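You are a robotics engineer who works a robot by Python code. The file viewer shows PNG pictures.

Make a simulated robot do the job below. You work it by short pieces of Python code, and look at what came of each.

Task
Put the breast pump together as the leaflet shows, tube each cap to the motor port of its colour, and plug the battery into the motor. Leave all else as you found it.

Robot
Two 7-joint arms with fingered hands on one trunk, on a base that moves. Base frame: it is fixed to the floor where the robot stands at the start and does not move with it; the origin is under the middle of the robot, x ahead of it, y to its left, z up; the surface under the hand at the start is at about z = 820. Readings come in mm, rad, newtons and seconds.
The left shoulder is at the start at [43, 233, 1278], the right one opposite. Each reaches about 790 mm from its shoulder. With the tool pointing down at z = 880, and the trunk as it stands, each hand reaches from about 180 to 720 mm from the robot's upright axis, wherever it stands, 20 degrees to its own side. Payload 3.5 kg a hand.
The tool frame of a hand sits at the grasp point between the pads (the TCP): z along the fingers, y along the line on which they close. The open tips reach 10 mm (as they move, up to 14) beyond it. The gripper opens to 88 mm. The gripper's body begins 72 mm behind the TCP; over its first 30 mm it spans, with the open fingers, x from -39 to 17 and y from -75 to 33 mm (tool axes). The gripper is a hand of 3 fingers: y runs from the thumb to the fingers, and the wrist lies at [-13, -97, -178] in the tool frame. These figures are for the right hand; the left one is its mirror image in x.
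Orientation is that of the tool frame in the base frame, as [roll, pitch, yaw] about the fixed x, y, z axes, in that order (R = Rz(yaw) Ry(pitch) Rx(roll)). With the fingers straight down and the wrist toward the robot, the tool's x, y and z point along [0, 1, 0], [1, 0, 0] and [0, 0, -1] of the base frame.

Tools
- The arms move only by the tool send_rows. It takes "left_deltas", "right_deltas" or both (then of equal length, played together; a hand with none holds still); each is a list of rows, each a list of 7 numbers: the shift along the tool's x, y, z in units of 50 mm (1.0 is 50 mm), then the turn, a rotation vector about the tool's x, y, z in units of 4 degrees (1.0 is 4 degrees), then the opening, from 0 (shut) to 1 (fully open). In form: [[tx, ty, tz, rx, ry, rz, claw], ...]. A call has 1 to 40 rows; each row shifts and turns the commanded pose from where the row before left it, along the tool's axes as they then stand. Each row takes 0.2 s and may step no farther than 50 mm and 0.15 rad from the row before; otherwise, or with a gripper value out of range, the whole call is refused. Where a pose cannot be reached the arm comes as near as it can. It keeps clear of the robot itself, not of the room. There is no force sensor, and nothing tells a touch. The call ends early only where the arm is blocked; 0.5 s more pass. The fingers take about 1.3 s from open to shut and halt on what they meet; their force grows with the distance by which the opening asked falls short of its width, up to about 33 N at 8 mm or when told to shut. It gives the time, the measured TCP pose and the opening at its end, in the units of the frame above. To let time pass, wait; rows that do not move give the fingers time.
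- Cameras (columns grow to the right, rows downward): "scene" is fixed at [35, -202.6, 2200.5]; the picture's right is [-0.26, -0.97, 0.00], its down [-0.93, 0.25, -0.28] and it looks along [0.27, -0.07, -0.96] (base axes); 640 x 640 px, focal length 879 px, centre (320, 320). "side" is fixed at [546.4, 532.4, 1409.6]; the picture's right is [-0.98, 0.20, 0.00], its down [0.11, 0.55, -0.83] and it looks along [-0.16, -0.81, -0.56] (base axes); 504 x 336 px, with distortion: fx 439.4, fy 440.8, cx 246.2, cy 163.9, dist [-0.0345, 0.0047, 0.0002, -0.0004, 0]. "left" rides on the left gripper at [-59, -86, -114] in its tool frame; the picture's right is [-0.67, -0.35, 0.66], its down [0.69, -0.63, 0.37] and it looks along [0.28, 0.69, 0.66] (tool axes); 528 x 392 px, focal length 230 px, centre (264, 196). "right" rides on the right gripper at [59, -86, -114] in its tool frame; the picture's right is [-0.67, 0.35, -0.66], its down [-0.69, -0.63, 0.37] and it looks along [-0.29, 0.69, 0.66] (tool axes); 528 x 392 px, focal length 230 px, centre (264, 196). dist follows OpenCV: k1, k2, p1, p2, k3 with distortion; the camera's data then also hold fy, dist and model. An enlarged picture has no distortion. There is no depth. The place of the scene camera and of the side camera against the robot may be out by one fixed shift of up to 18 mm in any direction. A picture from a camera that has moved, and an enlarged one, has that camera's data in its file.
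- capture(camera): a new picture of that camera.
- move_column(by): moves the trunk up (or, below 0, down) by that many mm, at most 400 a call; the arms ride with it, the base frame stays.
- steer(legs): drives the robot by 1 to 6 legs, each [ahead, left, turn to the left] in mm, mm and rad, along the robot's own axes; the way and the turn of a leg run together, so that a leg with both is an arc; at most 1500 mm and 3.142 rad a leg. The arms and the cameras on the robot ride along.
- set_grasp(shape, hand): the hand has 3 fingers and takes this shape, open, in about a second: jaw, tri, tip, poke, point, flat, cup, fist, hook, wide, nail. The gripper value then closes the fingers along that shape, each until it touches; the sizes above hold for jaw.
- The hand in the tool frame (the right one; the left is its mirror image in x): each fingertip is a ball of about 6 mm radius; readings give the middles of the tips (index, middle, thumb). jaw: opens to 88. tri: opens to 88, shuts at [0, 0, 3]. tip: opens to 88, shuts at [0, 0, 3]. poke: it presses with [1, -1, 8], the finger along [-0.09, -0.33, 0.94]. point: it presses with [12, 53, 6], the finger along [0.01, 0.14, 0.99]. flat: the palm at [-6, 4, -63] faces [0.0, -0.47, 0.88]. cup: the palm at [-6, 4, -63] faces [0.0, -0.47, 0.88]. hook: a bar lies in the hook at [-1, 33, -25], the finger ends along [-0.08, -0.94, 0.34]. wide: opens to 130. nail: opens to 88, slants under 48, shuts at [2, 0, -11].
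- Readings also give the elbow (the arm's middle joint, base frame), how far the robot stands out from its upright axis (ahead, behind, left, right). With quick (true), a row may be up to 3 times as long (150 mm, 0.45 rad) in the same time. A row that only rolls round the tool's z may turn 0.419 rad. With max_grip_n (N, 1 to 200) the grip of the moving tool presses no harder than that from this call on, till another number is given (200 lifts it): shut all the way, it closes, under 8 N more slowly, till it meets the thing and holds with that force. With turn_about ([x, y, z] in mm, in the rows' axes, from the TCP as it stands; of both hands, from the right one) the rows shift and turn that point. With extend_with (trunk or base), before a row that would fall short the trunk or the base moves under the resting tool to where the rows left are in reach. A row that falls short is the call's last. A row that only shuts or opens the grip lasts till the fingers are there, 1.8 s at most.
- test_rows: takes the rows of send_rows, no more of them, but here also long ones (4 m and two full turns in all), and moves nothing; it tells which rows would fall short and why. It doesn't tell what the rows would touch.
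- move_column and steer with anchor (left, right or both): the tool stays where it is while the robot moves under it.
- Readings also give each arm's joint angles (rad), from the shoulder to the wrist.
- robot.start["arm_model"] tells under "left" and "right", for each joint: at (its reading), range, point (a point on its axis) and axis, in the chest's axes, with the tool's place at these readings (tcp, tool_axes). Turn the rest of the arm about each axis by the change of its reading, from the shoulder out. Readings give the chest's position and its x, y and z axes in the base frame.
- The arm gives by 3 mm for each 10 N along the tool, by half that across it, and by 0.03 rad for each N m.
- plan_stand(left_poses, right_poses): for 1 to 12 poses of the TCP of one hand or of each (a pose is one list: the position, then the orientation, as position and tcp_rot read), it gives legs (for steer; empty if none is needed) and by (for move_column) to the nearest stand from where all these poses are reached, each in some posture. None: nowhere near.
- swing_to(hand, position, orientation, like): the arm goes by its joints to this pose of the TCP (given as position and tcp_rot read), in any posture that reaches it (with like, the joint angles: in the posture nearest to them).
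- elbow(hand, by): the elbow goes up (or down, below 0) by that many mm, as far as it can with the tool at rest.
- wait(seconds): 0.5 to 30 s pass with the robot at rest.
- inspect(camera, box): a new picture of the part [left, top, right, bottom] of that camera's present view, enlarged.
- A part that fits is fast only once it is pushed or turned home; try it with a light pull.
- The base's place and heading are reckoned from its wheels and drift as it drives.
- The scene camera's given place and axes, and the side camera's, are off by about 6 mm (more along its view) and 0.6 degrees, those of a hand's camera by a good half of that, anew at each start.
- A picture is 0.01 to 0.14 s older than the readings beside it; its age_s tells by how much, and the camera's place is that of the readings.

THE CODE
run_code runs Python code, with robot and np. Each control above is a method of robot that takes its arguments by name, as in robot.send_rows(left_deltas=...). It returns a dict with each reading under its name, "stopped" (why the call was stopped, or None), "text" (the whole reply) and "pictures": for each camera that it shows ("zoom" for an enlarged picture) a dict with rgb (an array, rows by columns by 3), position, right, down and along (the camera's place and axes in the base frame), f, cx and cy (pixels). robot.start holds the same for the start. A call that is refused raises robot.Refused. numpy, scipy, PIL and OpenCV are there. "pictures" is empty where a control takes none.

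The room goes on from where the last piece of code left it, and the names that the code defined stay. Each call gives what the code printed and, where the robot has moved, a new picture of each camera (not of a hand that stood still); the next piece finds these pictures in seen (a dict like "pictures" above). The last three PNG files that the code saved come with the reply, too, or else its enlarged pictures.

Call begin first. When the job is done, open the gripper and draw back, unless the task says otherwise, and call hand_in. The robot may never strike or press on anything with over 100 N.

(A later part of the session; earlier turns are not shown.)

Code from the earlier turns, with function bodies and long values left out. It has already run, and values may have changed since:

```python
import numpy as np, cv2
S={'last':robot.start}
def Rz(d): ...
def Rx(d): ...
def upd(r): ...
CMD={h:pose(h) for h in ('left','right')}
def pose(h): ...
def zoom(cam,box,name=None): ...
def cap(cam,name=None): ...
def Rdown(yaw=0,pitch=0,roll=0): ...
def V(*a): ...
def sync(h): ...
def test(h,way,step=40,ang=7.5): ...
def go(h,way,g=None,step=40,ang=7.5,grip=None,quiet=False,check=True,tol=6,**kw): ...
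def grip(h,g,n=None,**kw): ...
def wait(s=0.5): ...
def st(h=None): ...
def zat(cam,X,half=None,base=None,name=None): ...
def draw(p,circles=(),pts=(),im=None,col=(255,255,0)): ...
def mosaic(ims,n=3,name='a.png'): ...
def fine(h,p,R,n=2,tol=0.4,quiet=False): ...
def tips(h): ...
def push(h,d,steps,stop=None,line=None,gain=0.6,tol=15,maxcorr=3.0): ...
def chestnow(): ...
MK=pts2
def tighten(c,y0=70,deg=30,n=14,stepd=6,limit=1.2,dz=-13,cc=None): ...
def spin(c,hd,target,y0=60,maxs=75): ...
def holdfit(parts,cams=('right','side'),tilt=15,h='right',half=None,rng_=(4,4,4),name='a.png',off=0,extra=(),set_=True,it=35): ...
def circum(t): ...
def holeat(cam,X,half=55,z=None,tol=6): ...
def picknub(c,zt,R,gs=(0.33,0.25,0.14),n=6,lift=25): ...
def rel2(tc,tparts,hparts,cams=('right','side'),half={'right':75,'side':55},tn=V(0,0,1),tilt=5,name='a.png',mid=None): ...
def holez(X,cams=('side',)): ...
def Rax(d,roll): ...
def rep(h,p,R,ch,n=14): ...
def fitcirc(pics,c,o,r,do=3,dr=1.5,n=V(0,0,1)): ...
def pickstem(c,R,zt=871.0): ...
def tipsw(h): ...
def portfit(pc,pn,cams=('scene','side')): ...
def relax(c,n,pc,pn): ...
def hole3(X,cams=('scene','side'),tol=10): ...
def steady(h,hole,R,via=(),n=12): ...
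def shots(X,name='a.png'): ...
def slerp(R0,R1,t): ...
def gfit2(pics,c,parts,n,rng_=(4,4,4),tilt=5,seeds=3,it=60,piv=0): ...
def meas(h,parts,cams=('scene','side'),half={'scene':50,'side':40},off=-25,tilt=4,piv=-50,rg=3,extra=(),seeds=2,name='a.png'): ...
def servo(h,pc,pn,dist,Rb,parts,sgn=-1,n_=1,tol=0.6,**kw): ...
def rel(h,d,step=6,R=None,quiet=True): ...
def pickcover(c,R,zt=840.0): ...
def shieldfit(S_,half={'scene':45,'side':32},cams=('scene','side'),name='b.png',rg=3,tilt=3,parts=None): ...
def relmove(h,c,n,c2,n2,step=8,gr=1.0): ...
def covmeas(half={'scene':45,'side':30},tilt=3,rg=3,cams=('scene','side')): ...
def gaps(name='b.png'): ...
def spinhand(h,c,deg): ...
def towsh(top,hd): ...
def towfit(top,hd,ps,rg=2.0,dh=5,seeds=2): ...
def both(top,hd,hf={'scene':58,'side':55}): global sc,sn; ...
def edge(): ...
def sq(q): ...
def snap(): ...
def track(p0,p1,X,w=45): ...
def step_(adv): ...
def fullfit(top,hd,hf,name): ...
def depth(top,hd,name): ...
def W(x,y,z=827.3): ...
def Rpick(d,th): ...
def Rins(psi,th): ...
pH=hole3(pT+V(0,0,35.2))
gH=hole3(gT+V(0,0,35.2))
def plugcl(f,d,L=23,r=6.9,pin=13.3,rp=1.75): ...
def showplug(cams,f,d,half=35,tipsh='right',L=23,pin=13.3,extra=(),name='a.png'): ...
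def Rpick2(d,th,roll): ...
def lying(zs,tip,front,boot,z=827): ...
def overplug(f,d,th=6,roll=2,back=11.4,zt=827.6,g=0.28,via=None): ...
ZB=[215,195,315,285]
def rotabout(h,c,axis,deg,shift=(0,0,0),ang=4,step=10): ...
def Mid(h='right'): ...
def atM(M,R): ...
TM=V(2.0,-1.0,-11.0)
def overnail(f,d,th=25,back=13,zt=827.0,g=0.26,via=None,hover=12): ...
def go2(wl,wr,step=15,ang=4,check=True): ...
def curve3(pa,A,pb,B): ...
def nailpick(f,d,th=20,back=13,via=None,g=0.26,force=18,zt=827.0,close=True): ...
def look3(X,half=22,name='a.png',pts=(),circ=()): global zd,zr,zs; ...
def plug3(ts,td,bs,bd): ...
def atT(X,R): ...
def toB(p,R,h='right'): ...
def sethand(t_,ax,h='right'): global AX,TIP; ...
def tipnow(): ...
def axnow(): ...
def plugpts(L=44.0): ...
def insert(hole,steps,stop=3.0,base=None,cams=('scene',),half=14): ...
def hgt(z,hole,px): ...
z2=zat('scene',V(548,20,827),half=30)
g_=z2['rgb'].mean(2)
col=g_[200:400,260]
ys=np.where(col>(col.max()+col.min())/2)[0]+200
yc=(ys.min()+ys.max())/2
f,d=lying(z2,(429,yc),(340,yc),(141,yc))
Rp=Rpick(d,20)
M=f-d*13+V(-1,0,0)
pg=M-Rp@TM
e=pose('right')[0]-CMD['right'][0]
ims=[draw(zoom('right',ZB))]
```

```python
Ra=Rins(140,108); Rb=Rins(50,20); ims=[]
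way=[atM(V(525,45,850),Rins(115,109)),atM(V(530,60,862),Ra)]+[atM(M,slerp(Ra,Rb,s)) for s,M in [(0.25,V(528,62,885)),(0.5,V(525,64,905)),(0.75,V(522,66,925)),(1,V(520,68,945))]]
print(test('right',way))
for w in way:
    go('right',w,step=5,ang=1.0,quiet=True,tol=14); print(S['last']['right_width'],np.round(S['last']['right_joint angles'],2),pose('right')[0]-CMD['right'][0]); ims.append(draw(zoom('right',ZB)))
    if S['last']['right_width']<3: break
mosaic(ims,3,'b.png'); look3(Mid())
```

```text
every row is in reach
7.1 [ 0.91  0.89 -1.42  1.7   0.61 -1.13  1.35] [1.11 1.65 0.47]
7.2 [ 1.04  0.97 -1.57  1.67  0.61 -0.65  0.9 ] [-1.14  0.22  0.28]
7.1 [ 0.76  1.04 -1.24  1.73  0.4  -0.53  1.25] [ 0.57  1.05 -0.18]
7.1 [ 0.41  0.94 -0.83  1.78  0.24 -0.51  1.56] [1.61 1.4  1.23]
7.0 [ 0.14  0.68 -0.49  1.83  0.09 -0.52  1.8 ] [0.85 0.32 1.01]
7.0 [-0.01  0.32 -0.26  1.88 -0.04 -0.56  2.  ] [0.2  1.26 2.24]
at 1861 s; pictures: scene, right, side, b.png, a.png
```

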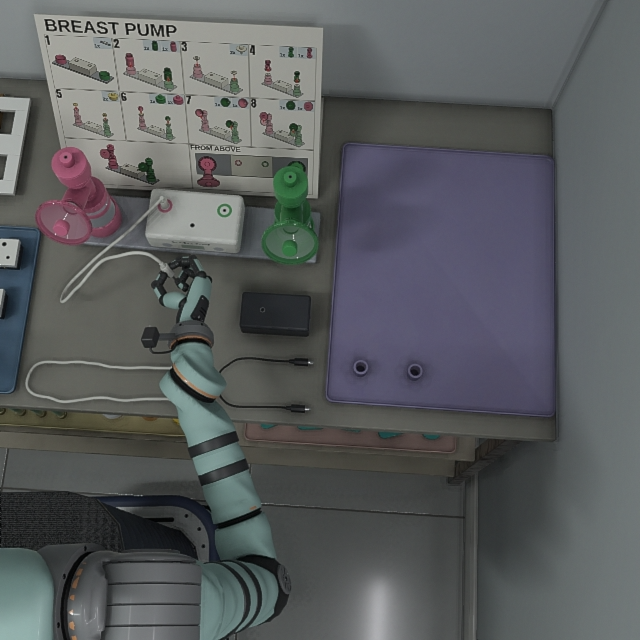

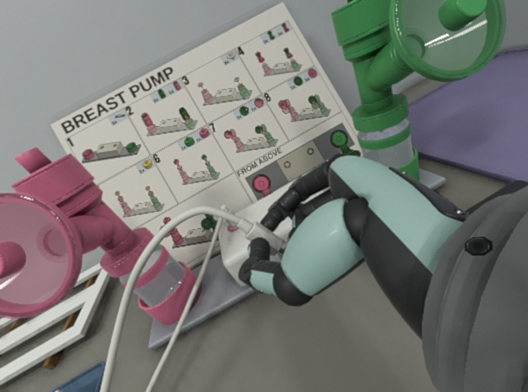

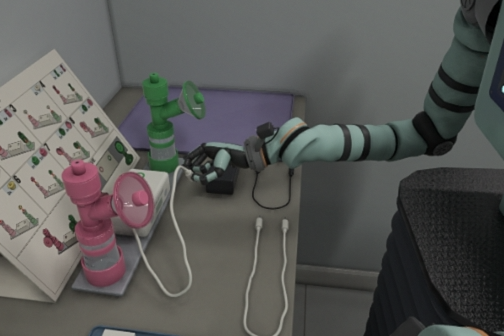

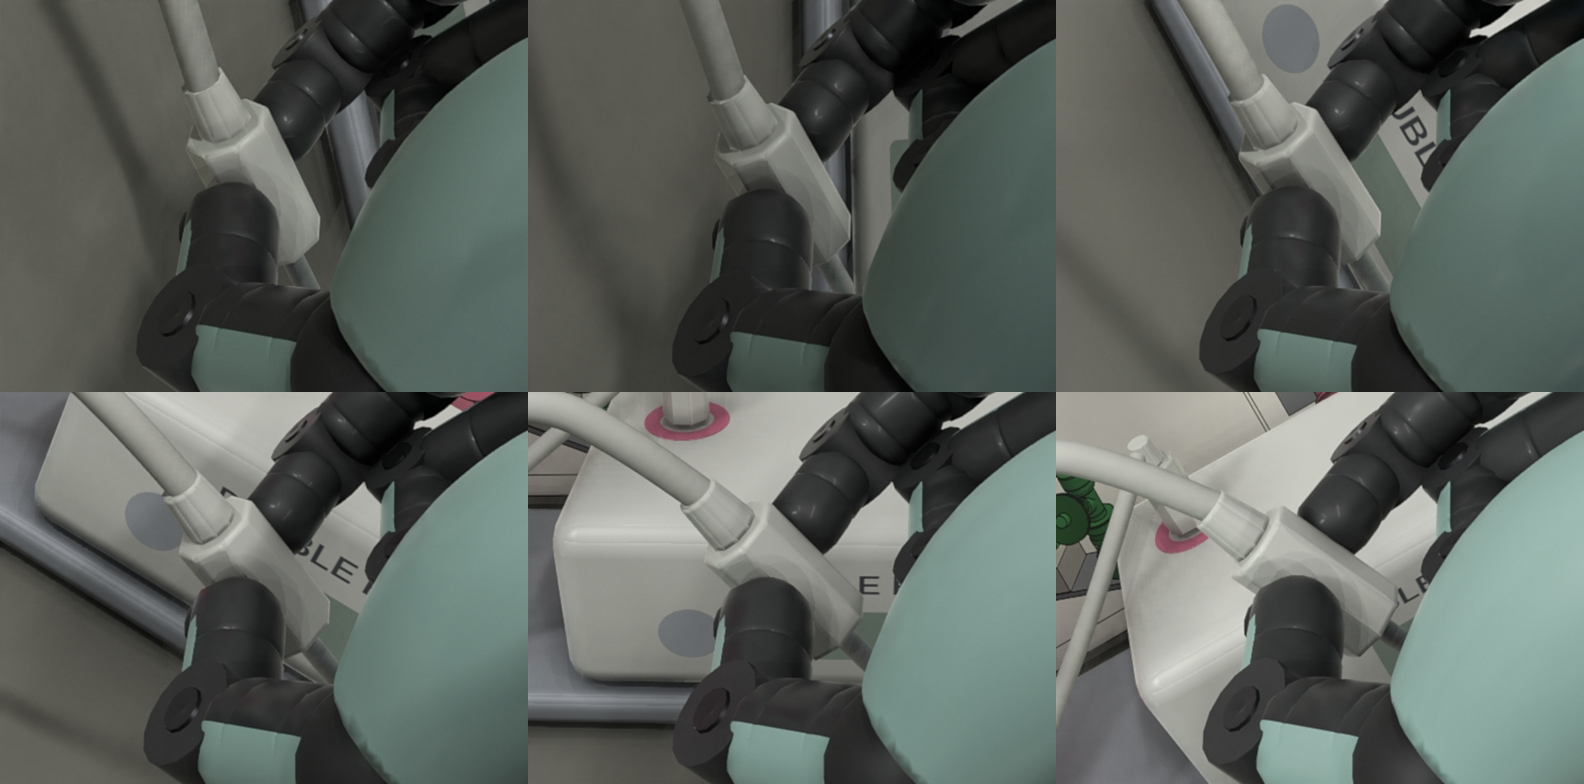

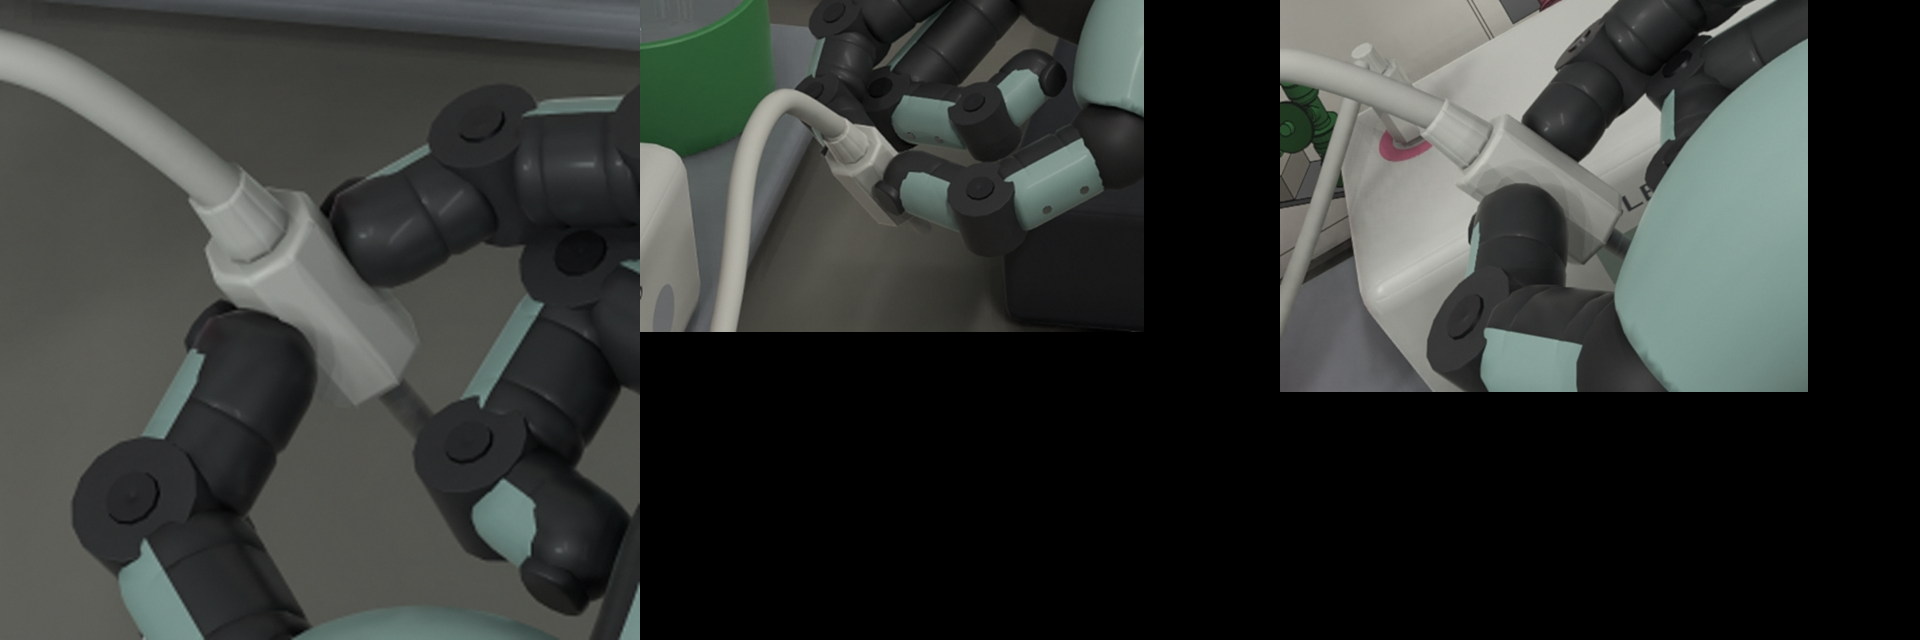

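```python
for k in ('gp','mj'):
    try: print(k,MK[k],hole3(MK[k]+V(3,0,0)))
    except Exception as e: print(k,'err',e)
for X in (pH,gH):
    try: print(X,hole3(X+V(3,0,0)))
    except Exception as e: print('err',e)
ch=chestnow()
def Rring(az,lean=0,roll=0):
    return Rz(az-90)@Rx(lean)@Rdown(0)@Rx(roll)
print(Rring(20,20,0))
for az in (0,20,45):
    for lean,roll in ((0,0),(25,0),(25,-30),(0,-40),(25,30)):
        Rr=Rring(az,lean,roll); P=V(643,211,1080)+V(50*np.cos(np.radians(az)),50*np.sin(np.radians(az)),95)
        print(az,lean,roll,Rr[:,2].round(2),rep('left',P+Rr[:,2]*20,Rr,ch))
```

```text
gp [648.4    2.58 882.18] None
mj [619.23  51.29 882.19] None
[ 641.22  210.61 1053.76] [ 643.79  210.69 1053.75]
[ 632.48 -109.78 1053.92] [ 634.81 -109.72 1053.9 ]
[[ 0.88  0.34  0.32]
 [ 0.32 -0.94  0.12]
 [ 0.34  0.   -0.94]]
0 0 0 [ 0.  0. -1.]    --   
0 25 0 [ 0.42  0.   -0.91]    --   
0 25 -30 [ 0.37 -0.5  -0.78]    --   
0 0 -40 [ 0.   -0.64 -0.77]    --   
0 25 30 [ 0.37  0.5  -0.78]    --   
20 0 0 [ 0.  0. -1.]    --   
20 25 0 [ 0.4   0.14 -0.91]    --   
20 25 -30 [ 0.51 -0.34 -0.78] m0.49 el[ 340  460 1240]
20 0 -40 [ 0.22 -0.6  -0.77]    --   
20 25 30 [ 0.17  0.6  -0.78]    --   
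45 0 0 [ 0.  0. -1.]    --   
45 25 0 [ 0.3   0.3  -0.91] m0.63 el[ 340  440 1280]
45 25 -30 [ 0.61 -0.09 -0.78] m0.77 el[ 320  510 1190]
45 0 -40 [ 0.45 -0.45 -0.77] m0.91 el[ 330  540 1280]
45 25 30 [-0.09  0.61 -0.78]    --
at 1861 s; pictures: 4083_zoom.png, 4085_zoom.png, 4087_zoom.png
```

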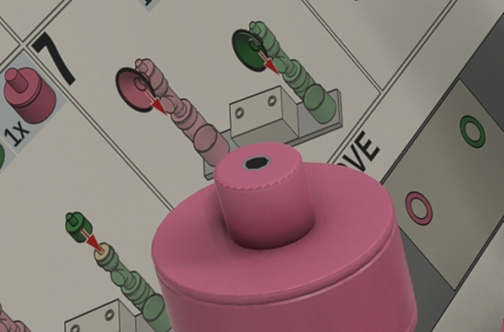

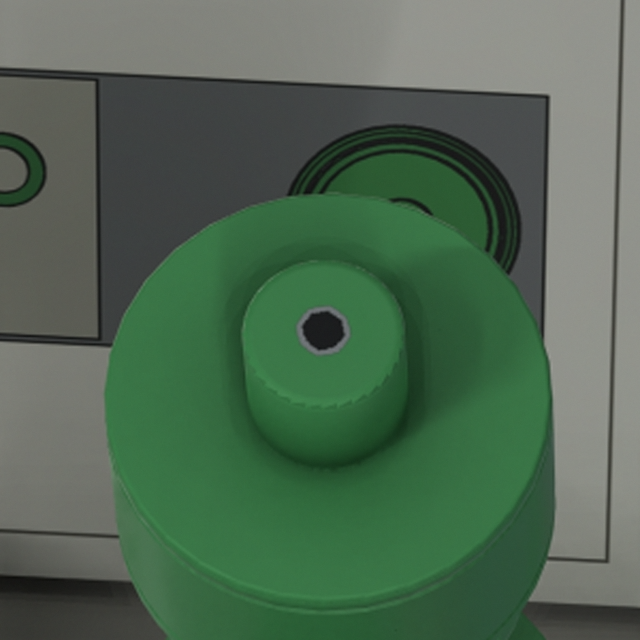

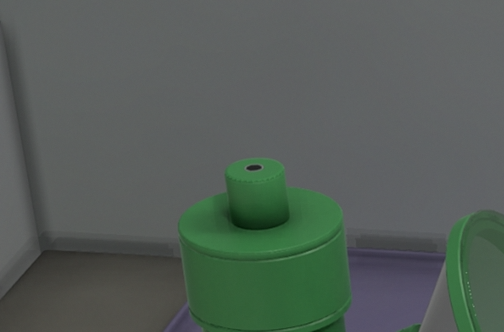

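```python
pH=V(643.79,210.69,1053.75); gH=V(634.81,-109.72,1053.9)
for k in ('pp','gp','mj'): MK[k]=MK[k]+V(2.45,0.05,0)
way=[atM(V(465,10,950),Rins(72,48))]
print(test('right',way)); go('right',way,step=8,ang=2.5,quiet=True,tol=14)
upd(robot.set_grasp(shape='nail',hand='left')); grip('left',0.45,5); print(tips('left')); wait(3)
zs=zat('scene',V(490,100,900),half=100); pr=cap('right')
mosaic([draw(zs),draw(pr)],2,'a.png'); st('right')
```

```text
every row is in reach
left [ 330.17  562.43 1001.8 ] err [0.17 2.43 1.8 ] rot [-0.2  -0.19  0.11] w 39.7 elb [  38.  764. 1241.]
[[ -1.3  26.1  -9.4]
 [  8.4  -3.  -38.9]
 [ -0.8 -26.4 -11.9]]
right [470.59  13.09 940.5 ] x [0.22 0.7  0.68] y [ 0.95 -0.31  0.01] z [ 0.22  0.64 -0.74] w 7.0 J [ 0.09  1.05 -0.48  2.1   0.59 -0.77  1.84] el [ 122. -266. 1098.]
at 1871 s; pictures: scene, right, left, side, a.png
```

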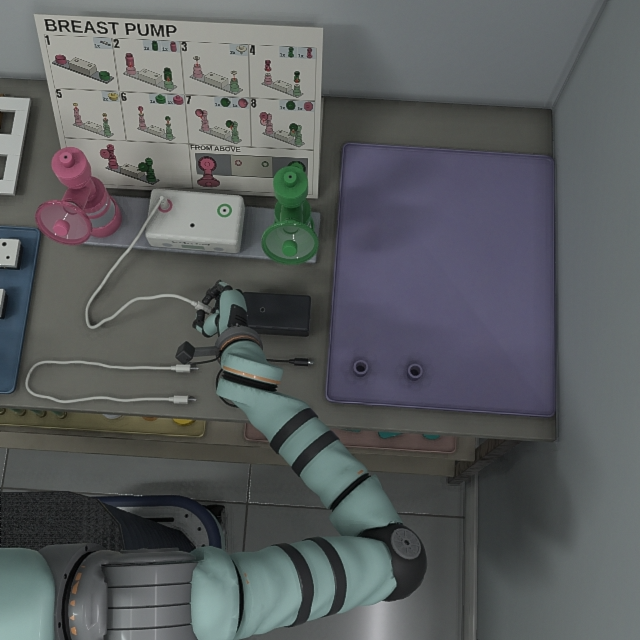

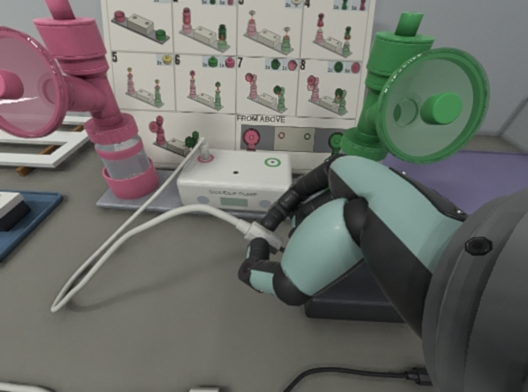

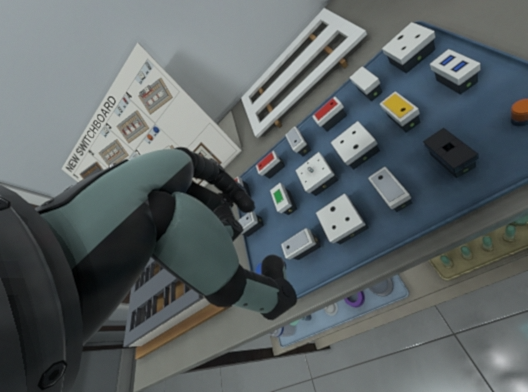

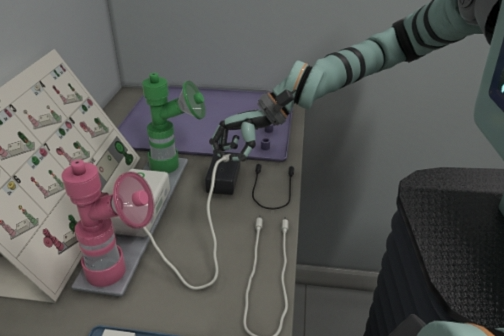

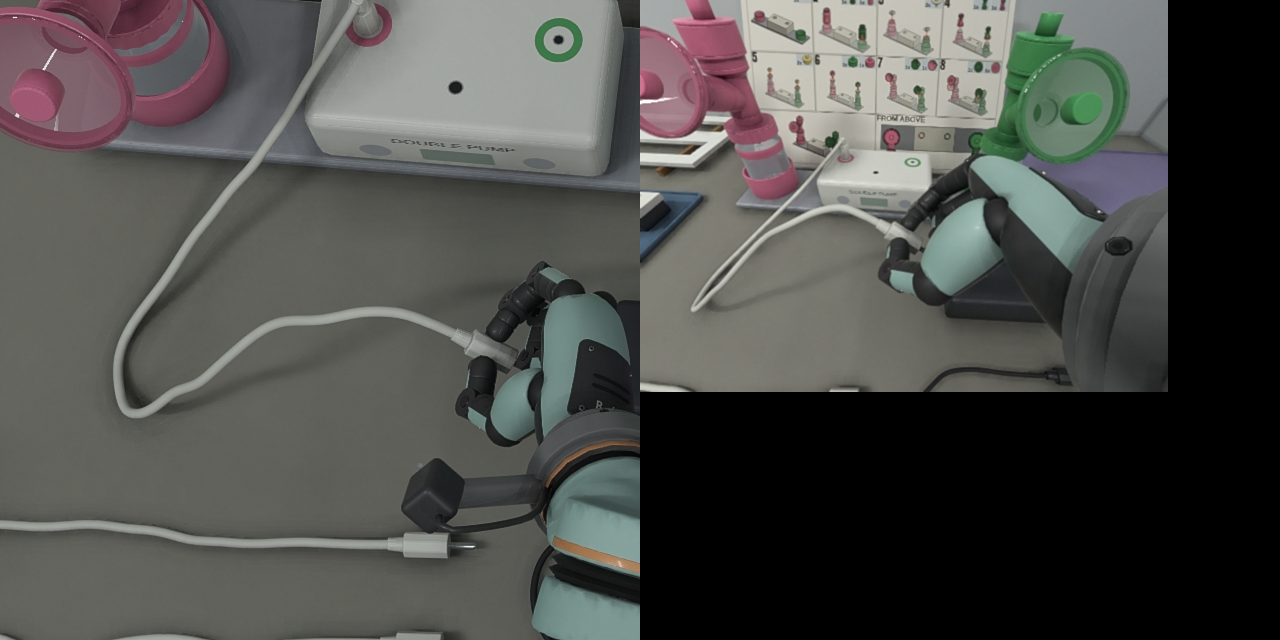

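```python
CV=curve3(zs,[(455,335),(420,318),(385,311),(350,314),(315,320),(280,322),(250,337),(220,363),(195,386)],pr,[(242,225),(225,214),(207,208),(190,208),(172,214),(155,222),(137,228),(122,238),(108,252),(95,268),(80,287)])
print(np.cumsum(np.r_[0,np.linalg.norm(np.diff(CV,axis=0),axis=1)]).round(0))
```

```text
(455, 335) [470.  25. 955.] [0.1 0.1] 3
(420, 318) [476.  41. 960.] [0. 0.] 38
(385, 311) [479.  58. 958.] [0.1 0.1] 73
(350, 314) [479.  76. 949.] [0. 0.] 106
(315, 320) [478.  94. 939.] [0.1 0.1] 138
(280, 322) [481. 113. 924.] [0. 0.] 165
(250, 337) [477. 130. 908.] [0.1 0.1] 194
(220, 363) [468. 148. 890.] [0.1 0.1] 227
(195, 386) [461. 162. 874.] [0.1 0.1] 249
[  0.  18.  35.  55.  76. 101. 124. 150. 173.]
at 1871 s; pictures: none, as the robot has not moved
```

```python
sync('left')
RL=Rpick(V(0,-1,0),32); tb=V(479,118,920); pL=tb+RL[:,2]*23
way=[(V(380,350,1060),slerp(Rdown(10),RL,0.5)),(pL-RL[:,2]*140+V(-25,0,0),RL),(pL-RL[:,2]*55,RL)]
print(test('left',way+[(pL,RL)]))
go('left',way,g=0.36); fine('left',pL-RL[:,2]*8,RL); st('left')
zl=zat('left',tb,half=60); mosaic([draw(zl,pts=[tb]+tipsw('left')),draw(zat('scene',tb,half=50),pts=[tb]+tipsw('left'))],2,'a.png')
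```

```text
every row is in reach
left [477.24 134.15 945.9 ] err [-1.76 -0.81 -1.24] rot [0.2  0.22 0.  ] w 32.3 elb [ 233.  485. 1041.]
fine left [478.88 108.09 905.6 ] err [-0.12 -1.96 -1.68] rot [-0.03 -0.13  0.05] elb [ 226.  457. 1038.]
left [478.88 108.09 905.6 ] x [ 0.    0.85 -0.53] y [1. 0. 0.] z [ 0.   -0.53 -0.85] w 32.3 J [ 0.73  0.1  -0.96  1.45  0.53 -1.15  1.68] el [ 226.  457. 1038.]
at 1877 s; pictures: scene, left, side, a.png
```

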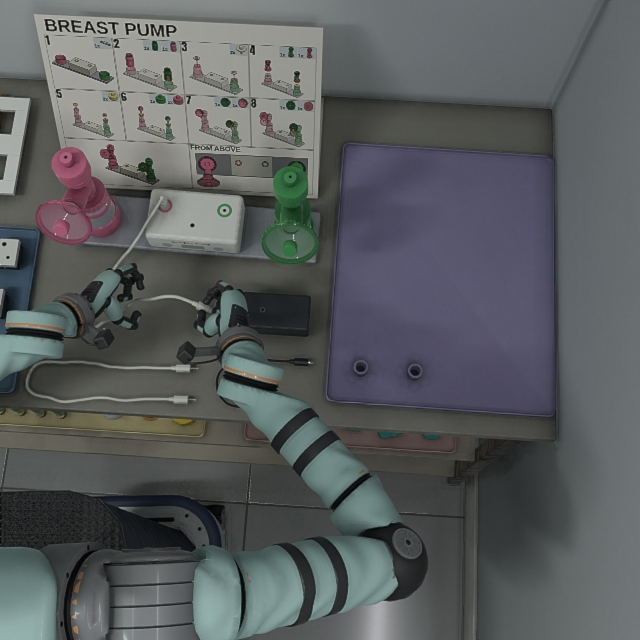

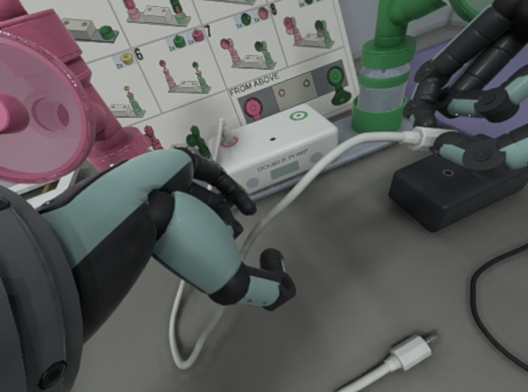

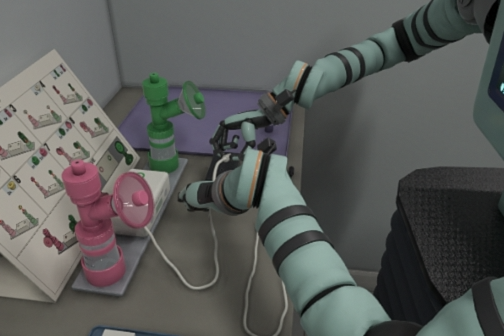

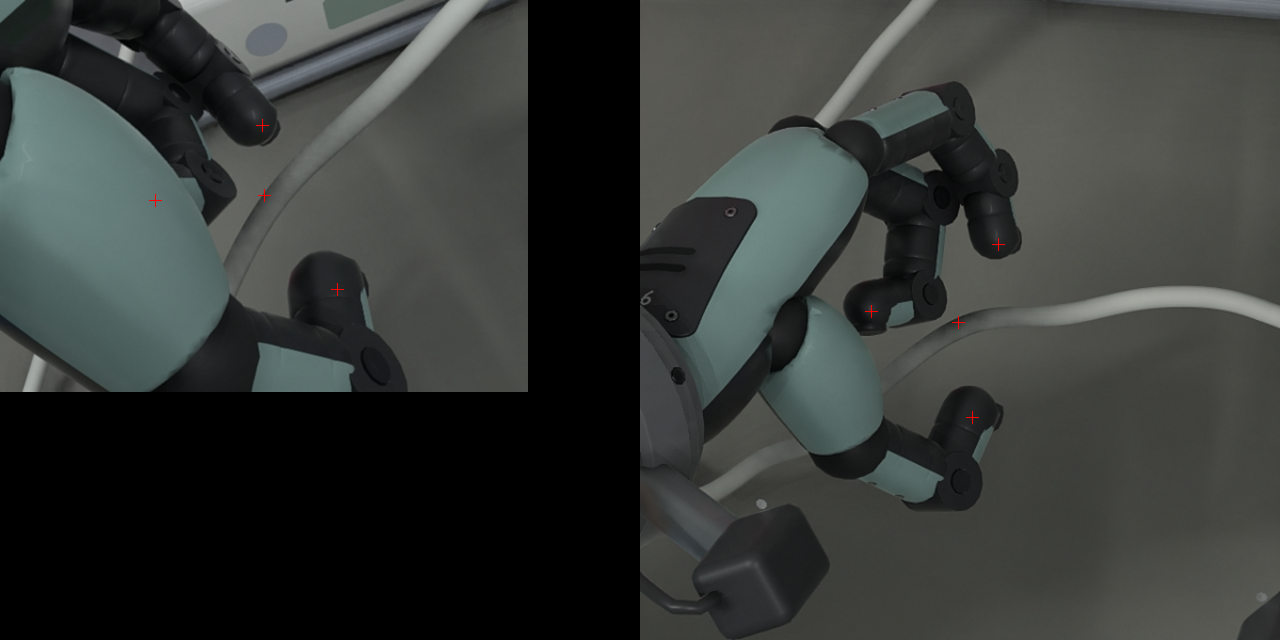

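```python
rel('left',RL[:,2]*7); grip('left',0.0,4); wait(0.5); print(tips('left'),S['last']['left_width'])
ims=[draw(zoom('left',[200,170,330,290]))]
rel('left',-RL[:,2]*25+V(0,-6,0),step=5); ims.append(draw(zoom('left',[200,170,330,290]))); ims.append(draw(zoom('right',ZB)))
mosaic(ims,3,'b.png'); print(Mid(),CMD['left'][0])
```

```text
left [478.7  106.22 901.7 ] err [-0.18  1.84  2.04] rot [0. 0. 0.] w 0.0 elb [ 224.  452. 1034.]
[[ -3.1   3.6  -9.8]
 [  7.3  -3.4 -43.1]
 [ -0.5  -4.3 -11.1]] 0.0
[464.62   9.3  949.9 ] [478.88 111.63 920.86]
at 1885 s; pictures: scene, left, side, b.png
```

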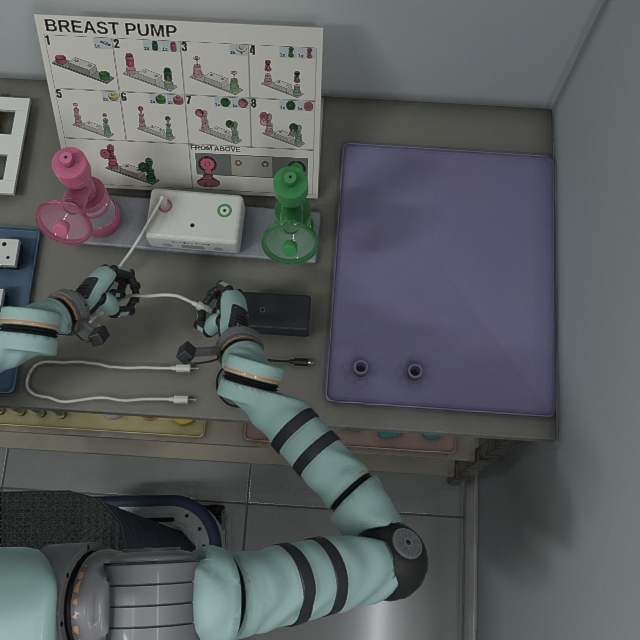

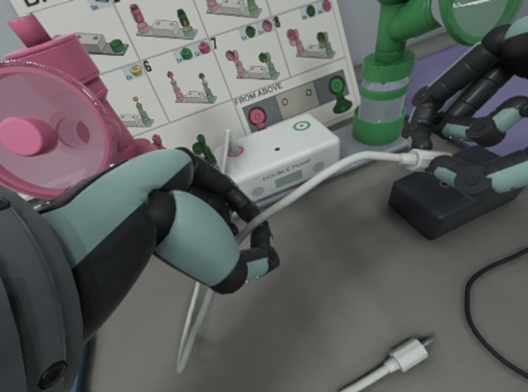

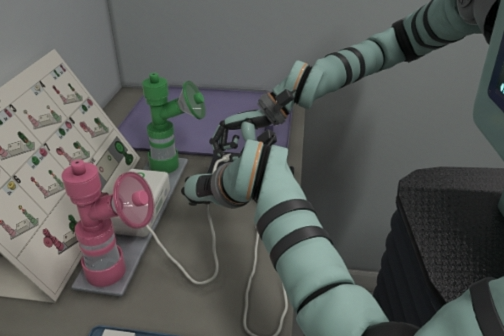

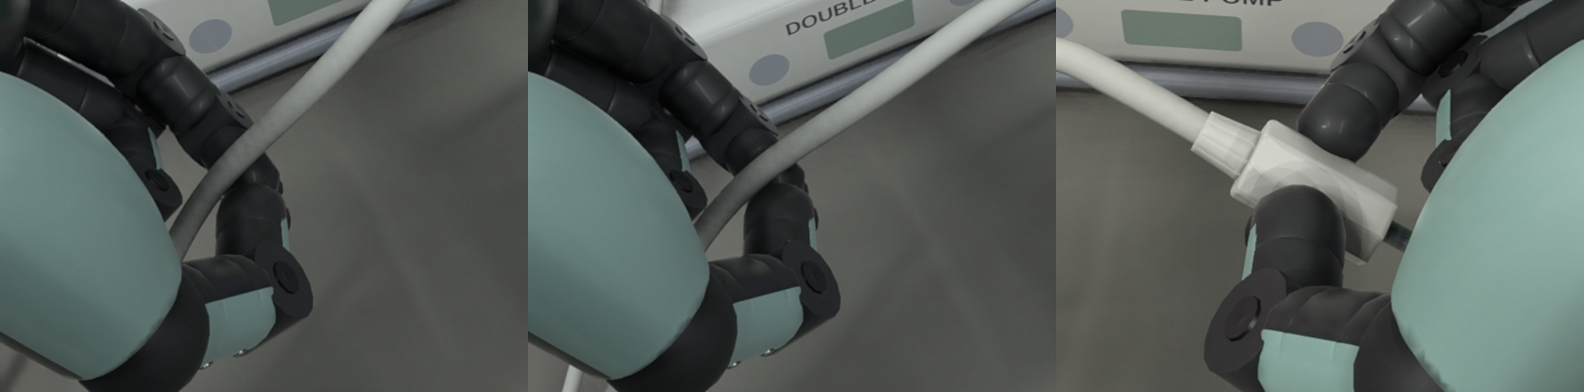

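```python
def Qpose(Q,R): return (np.array(Q,float)+R[:,2]*19,R)
def arcQ(B,az,el,L): return B+L*V(np.cos(np.radians(el))*np.cos(np.radians(az)),np.cos(np.radians(el))*np.sin(np.radians(az)),np.sin(np.radians(el)))
grip('right',0.0,10); Bt=V(470,24,956); ims=[]
for az,el,L,lean in [(83,10,97,-20),(80,28,97,-8),(76,45,97,5)]:
    go2([Qpose(arcQ(Bt,az,el,L),Rring(az,lean))],[None],step=4,ang=1.5); print(S['last']['right_width'],tips('right').ravel()); ims.append(draw(zoom('right',ZB)))
    if S['last']['right_width']<3: break
ims.append(draw(cap('left'))); ims.append(draw(cap('right')))
mosaic(ims,3,'b.png'); st()
```

```text
right [469.12  15.12 939.3 ] err [ 0.74  0.7  -0.62] rot [ 0.59 -0.57 -0.12] w 6.7 elb [ 118. -265. 1094.]
6.5 [  3.2   8.  -10.1  -7.2  -3.2 -46.3   3.1 -11.7 -12.6]
6.2 [  3.2   8.  -10.1  -7.2  -3.2 -46.3   1.9 -12.6 -11.1]
6.1 [  3.2   8.  -10.1  -7.2  -3.2 -46.3   1.9 -12.6 -11.1]
left [ 487.95   93.06 1007.5 ] x [0.24 0.97 0.08] y [ 0.97 -0.24  0.  ] z [ 0.02  0.08 -1.  ] w 0.0 J [ 1.26 -0.02 -1.07  1.31  1.03 -1.8   1.62] el [ 304.  390. 1157.]
right [469.18  15.25 939.6 ] x [0.22 0.7  0.68] y [ 0.95 -0.31  0.01] z [ 0.22  0.64 -0.73] w 6.1 J [ 0.09  1.04 -0.47  2.1   0.59 -0.78  1.84] el [ 118. -265. 1094.]
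at 1895 s; pictures: scene, left, side, b.png
```

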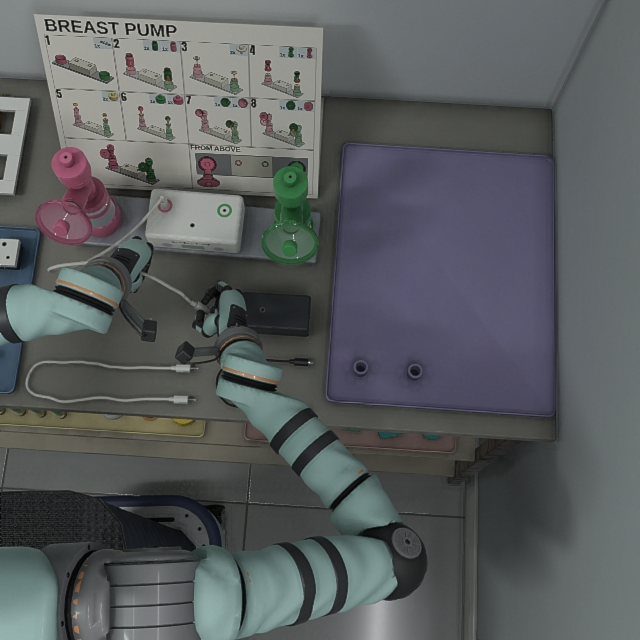

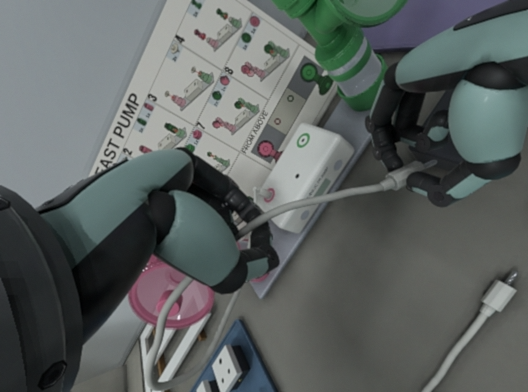

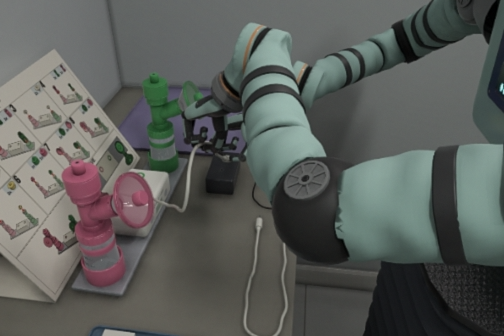

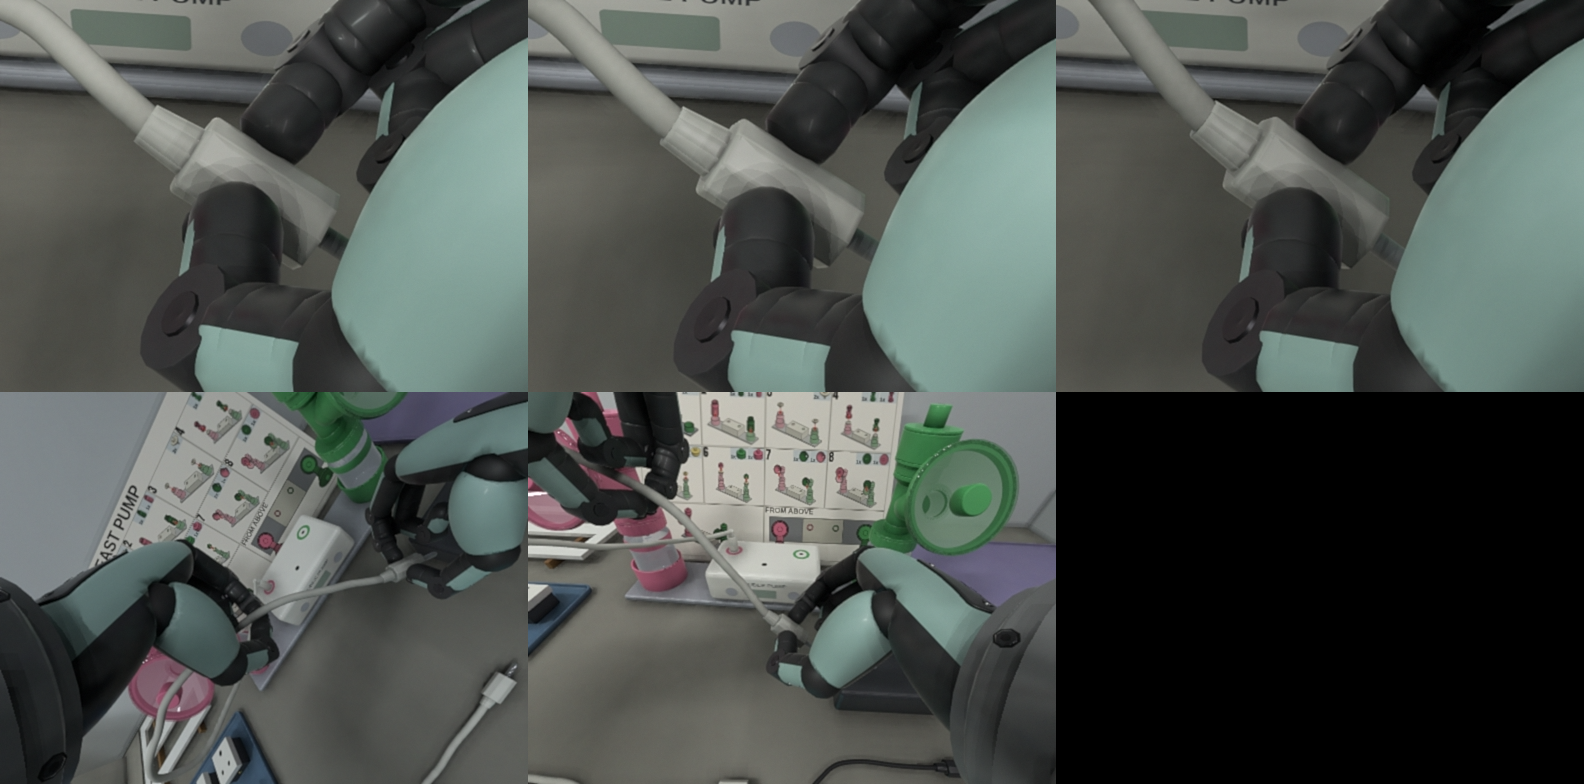

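```python
ims=[]
for az,el,L,lean in [(74,58,97,15),(72,70,97,22)]:
    go2([Qpose(arcQ(Bt,az,el,L),Rring(az,lean))],[None],step=3,ang=1.5); wait(2); print(S['last']['right_width'],tips('right').ravel()); ims.append(draw(zoom('right',ZB)))
    if S['last']['right_width']<3: break
wait(4); ims.append(draw(zoom('right',ZB)))
ims.append(draw(cap('left'))); ims.append(draw(cap('right')))
mosaic(ims,3,'b.png'); st()
```

```text
6.1 [  3.2   8.  -10.1  -7.2  -3.2 -46.3   1.9 -12.6 -11.1]
6.2 [  3.    7.5  -9.7  -7.2  -3.2 -46.3   3.7 -12.5 -11.2]
left [ 482.93   63.35 1031.4 ] x [0.29 0.88 0.37] y [ 0.95 -0.31 -0.  ] z [ 0.12  0.36 -0.93] w 0.0 J [ 1.71 -0.15 -1.49  1.05  1.42 -1.69  1.65] el [ 304.  317. 1260.]
right [469.12  15.12 939.5 ] x [0.22 0.7  0.68] y [ 0.95 -0.31  0.01] z [ 0.22  0.64 -0.73] w 6.2 J [ 0.09  1.03 -0.48  2.09  0.58 -0.78  1.84] el [ 117. -265. 1097.]
at 1907 s; pictures: scene, left, side, b.png
```

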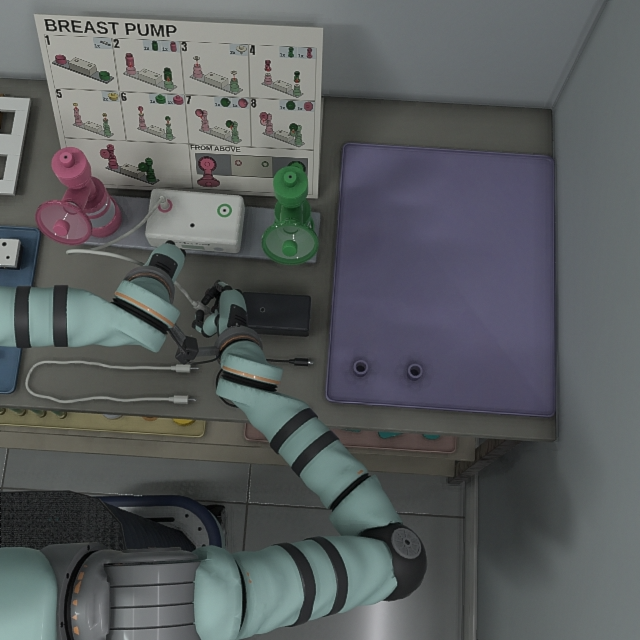

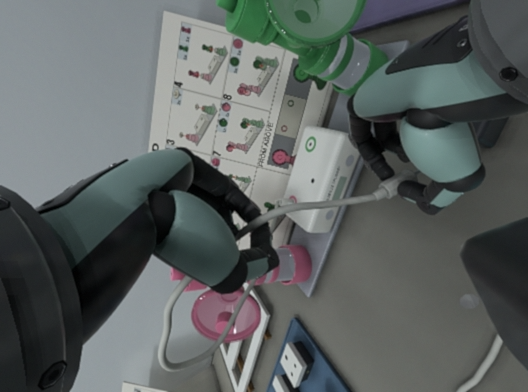

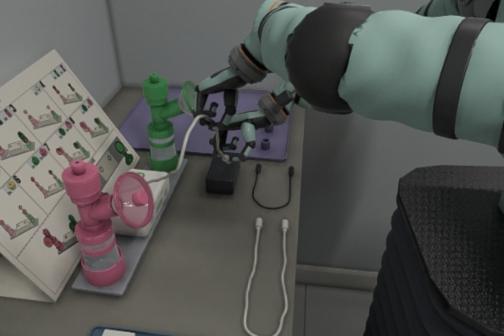

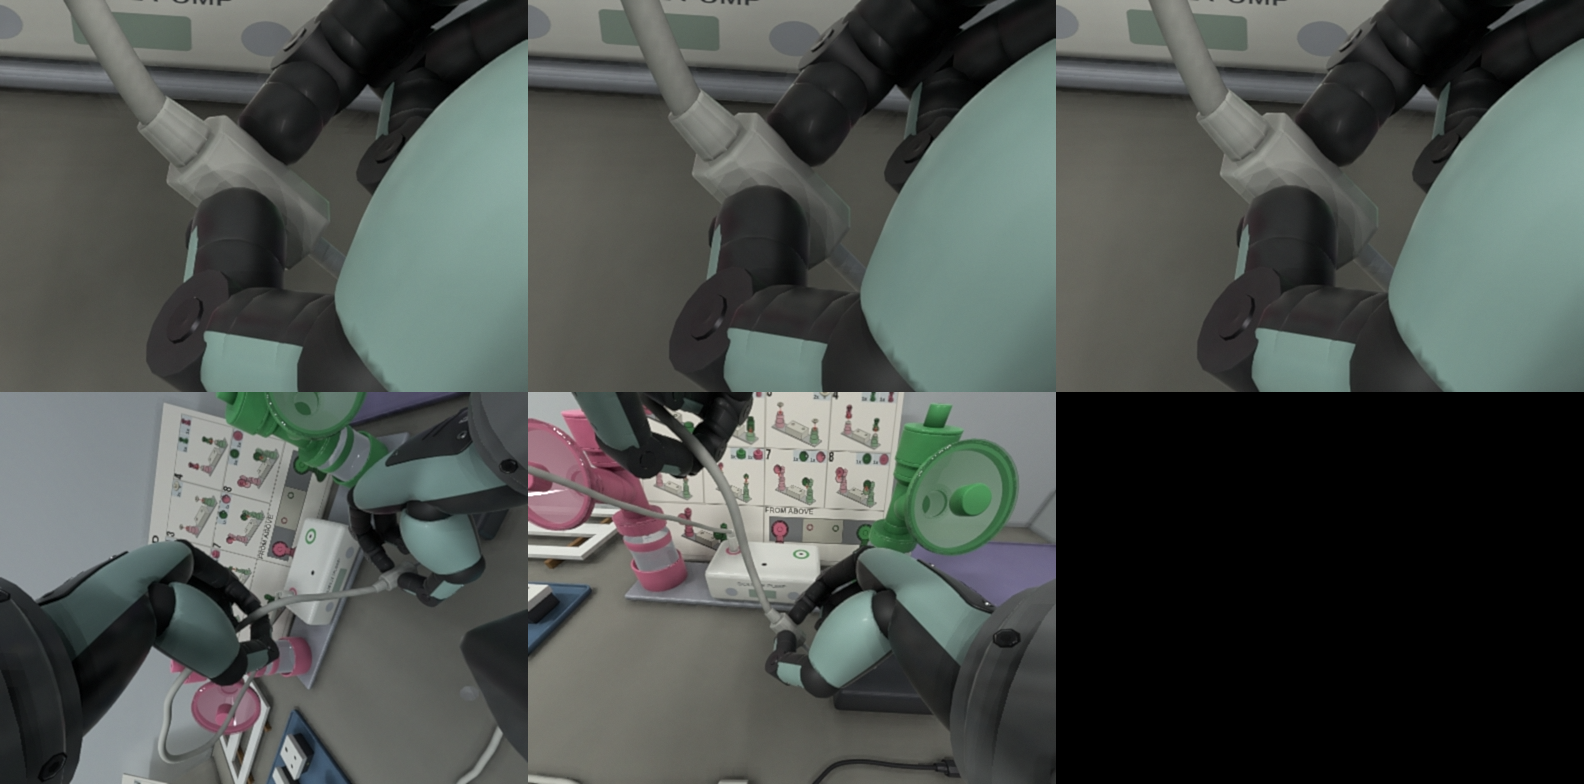

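```python
grip('right',0.0,16)
def pair(M,psi,pitch,el=68,L=97,lean=24,daz=0,roll=0,th=3):
    R=Rins(psi,pitch); B=np.array(M,float)+15*(R@V(np.cos(np.radians(th)),0,-np.sin(np.radians(th))))
    return Qpose(arcQ(B,psi+daz,el,L),Rring(psi+daz,lean,roll)),atM(M,R)
def camgap(wl,wr): return np.linalg.norm(wl[0]+wl[1]@V(-59,-86,-114)-wr[0]-wr[1]@V(59,-86,-114))
ims=[]
for a_ in [(V(462,-5,955),68,32),(V(462,-25,985),60,16),(V(478,-25,1060),52,4)]:
    wl,wr=pair(*a_); print('gap',camgap(wl,wr))
    go2([wl],[wr],step=6,ang=1.5); print(S['last']['right_width'],tips('right').ravel()); ims.append(draw(zoom('right',ZB)))
    if S['last']['right_width']<3: break
ims.append(draw(cap('left'))); ims.append(draw(cap('right')))
mosaic(ims,3,'b.png'); st()
```

```text
right [469.12  15.12 939.5 ] err [ 0.74  0.7  -0.42] rot [ 0.59 -0.57 -0.12] w 6.2 elb [ 117. -265. 1097.]
gap 64.25951144313953
5.8 [  3.    7.5  -9.7  -6.9  -1.9 -48.7   1.3 -12.  -10.7]
gap 90.37241767273693
Traceback (most recent call last):
  File "code301", line 10, in <module>
    go2([wl],[wr],step=6,ang=1.5); print(S['last']['right_width'],tips('right').ravel()); ims.append(draw(zoom('right',ZB)))
    ~~~^^^^^^^^^^^^^^^^^^^^^^^^^^
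  File "code257", line 20, in go2
    if 'every row is in reach' not in t: raise Halt(t[:600])
                                         ^^^^^^^^^^^^^^^^^^^
Halt: left hand would fall short: row 4, 5, 6, 9, 10, 11, 12 (row 4: the arm would meet the robot's body; short by 4.0 mm and 0.017 rad; no clear posture reaches the last pose from here; it does with the base -71.0 mm ahead and -71.0 to the left; it does with the tool turned by [-0.175, -0.157, -0.105] rad about the base axes; with extend_with the robot looks for a place from which the rows are in reach)
left fingertips at the last pose, as now bent (base frame): [[459.0, -155.0, 1082.0], [451.0, -154.0, 1119.0], [456.0, -149.0, 1084.0]]
right fingertips at the last pose, as now bent (base frame): [
at 1911 s; pictures: scene, right, left, side, 4146_zoom.png
```

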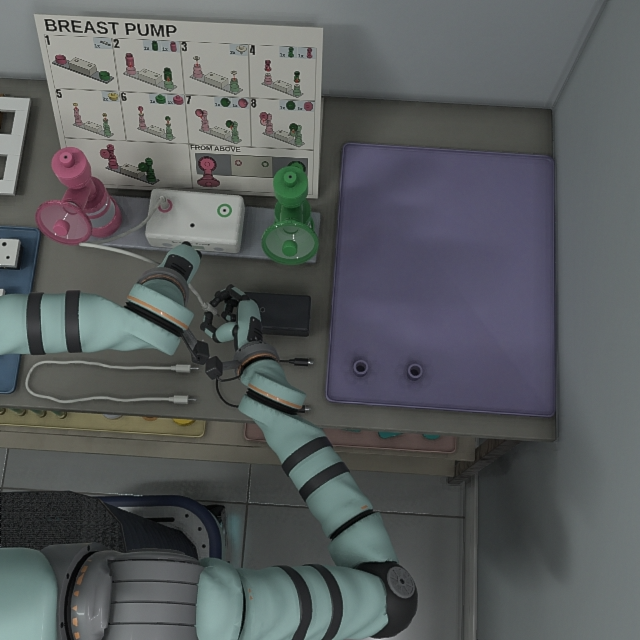

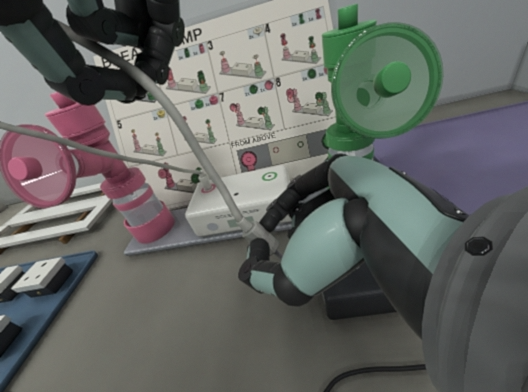

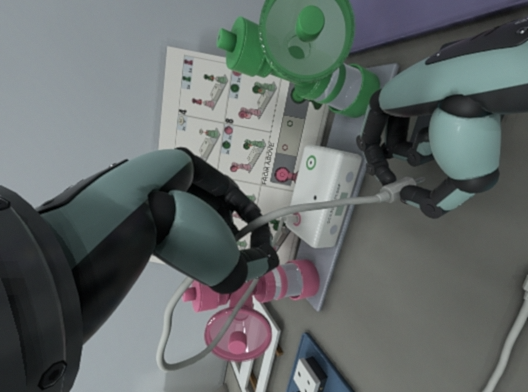

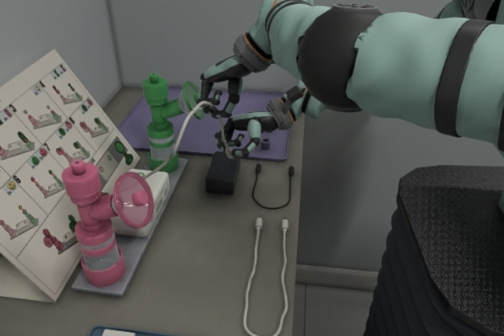

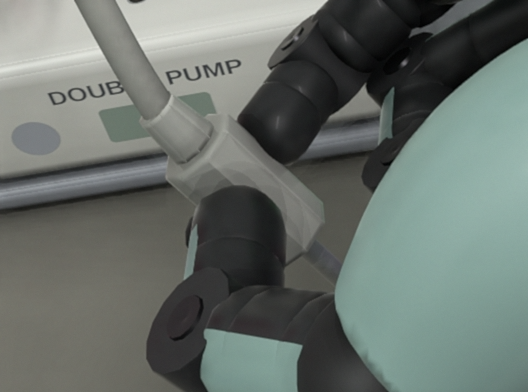

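```python
ims=[]
for a_,kw in [((V(455,8,1020),62,16),dict(lean=20,roll=-8)),((V(465,12,1095),54,4),dict(lean=20,roll=-10))]:
    wl,wr=pair(*a_,**kw); print('gap',camgap(wl,wr))
    go2([wl],[wr],step=6,ang=1.5); print(S['last']['right_width'],tips('right').ravel()); ims.append(draw(zoom('right',ZB)))
    if S['last']['right_width']<3: break
ims.append(draw(cap('left'))); ims.append(draw(cap('right')))
mosaic(ims,2,'b.png'); st()
```

```text
gap 89.7052341987322
5.1 [  3.    8.5 -10.1  -7.2  -2.3 -49.2   2.6 -11.7 -11.5]
gap 110.53660542596923
5.0 [  3.5   6.7  -9.6  -7.2  -2.3 -49.2   1.5 -12.  -11.4]
left [ 493.72   46.18 1185.2 ] x [0.55 0.76 0.34] y [ 0.76 -0.63  0.16] z [ 0.34  0.17 -0.93] w 0.0 J [ 1.96  0.13 -1.38  1.35  1.43 -1.43  1.35] el [ 317.  369. 1362.]
right [ 471.76   19.35 1090.8 ] x [0.03 0.05 1.  ] y [ 0.81 -0.58 -0.  ] z [ 0.58  0.81 -0.06] w 5.0 J [-0.17  0.54 -0.05  2.31  0.36 -0.55  2.  ] el [  35. -176. 1003.]
at 1917 s; pictures: scene, right, left, side, b.png
```

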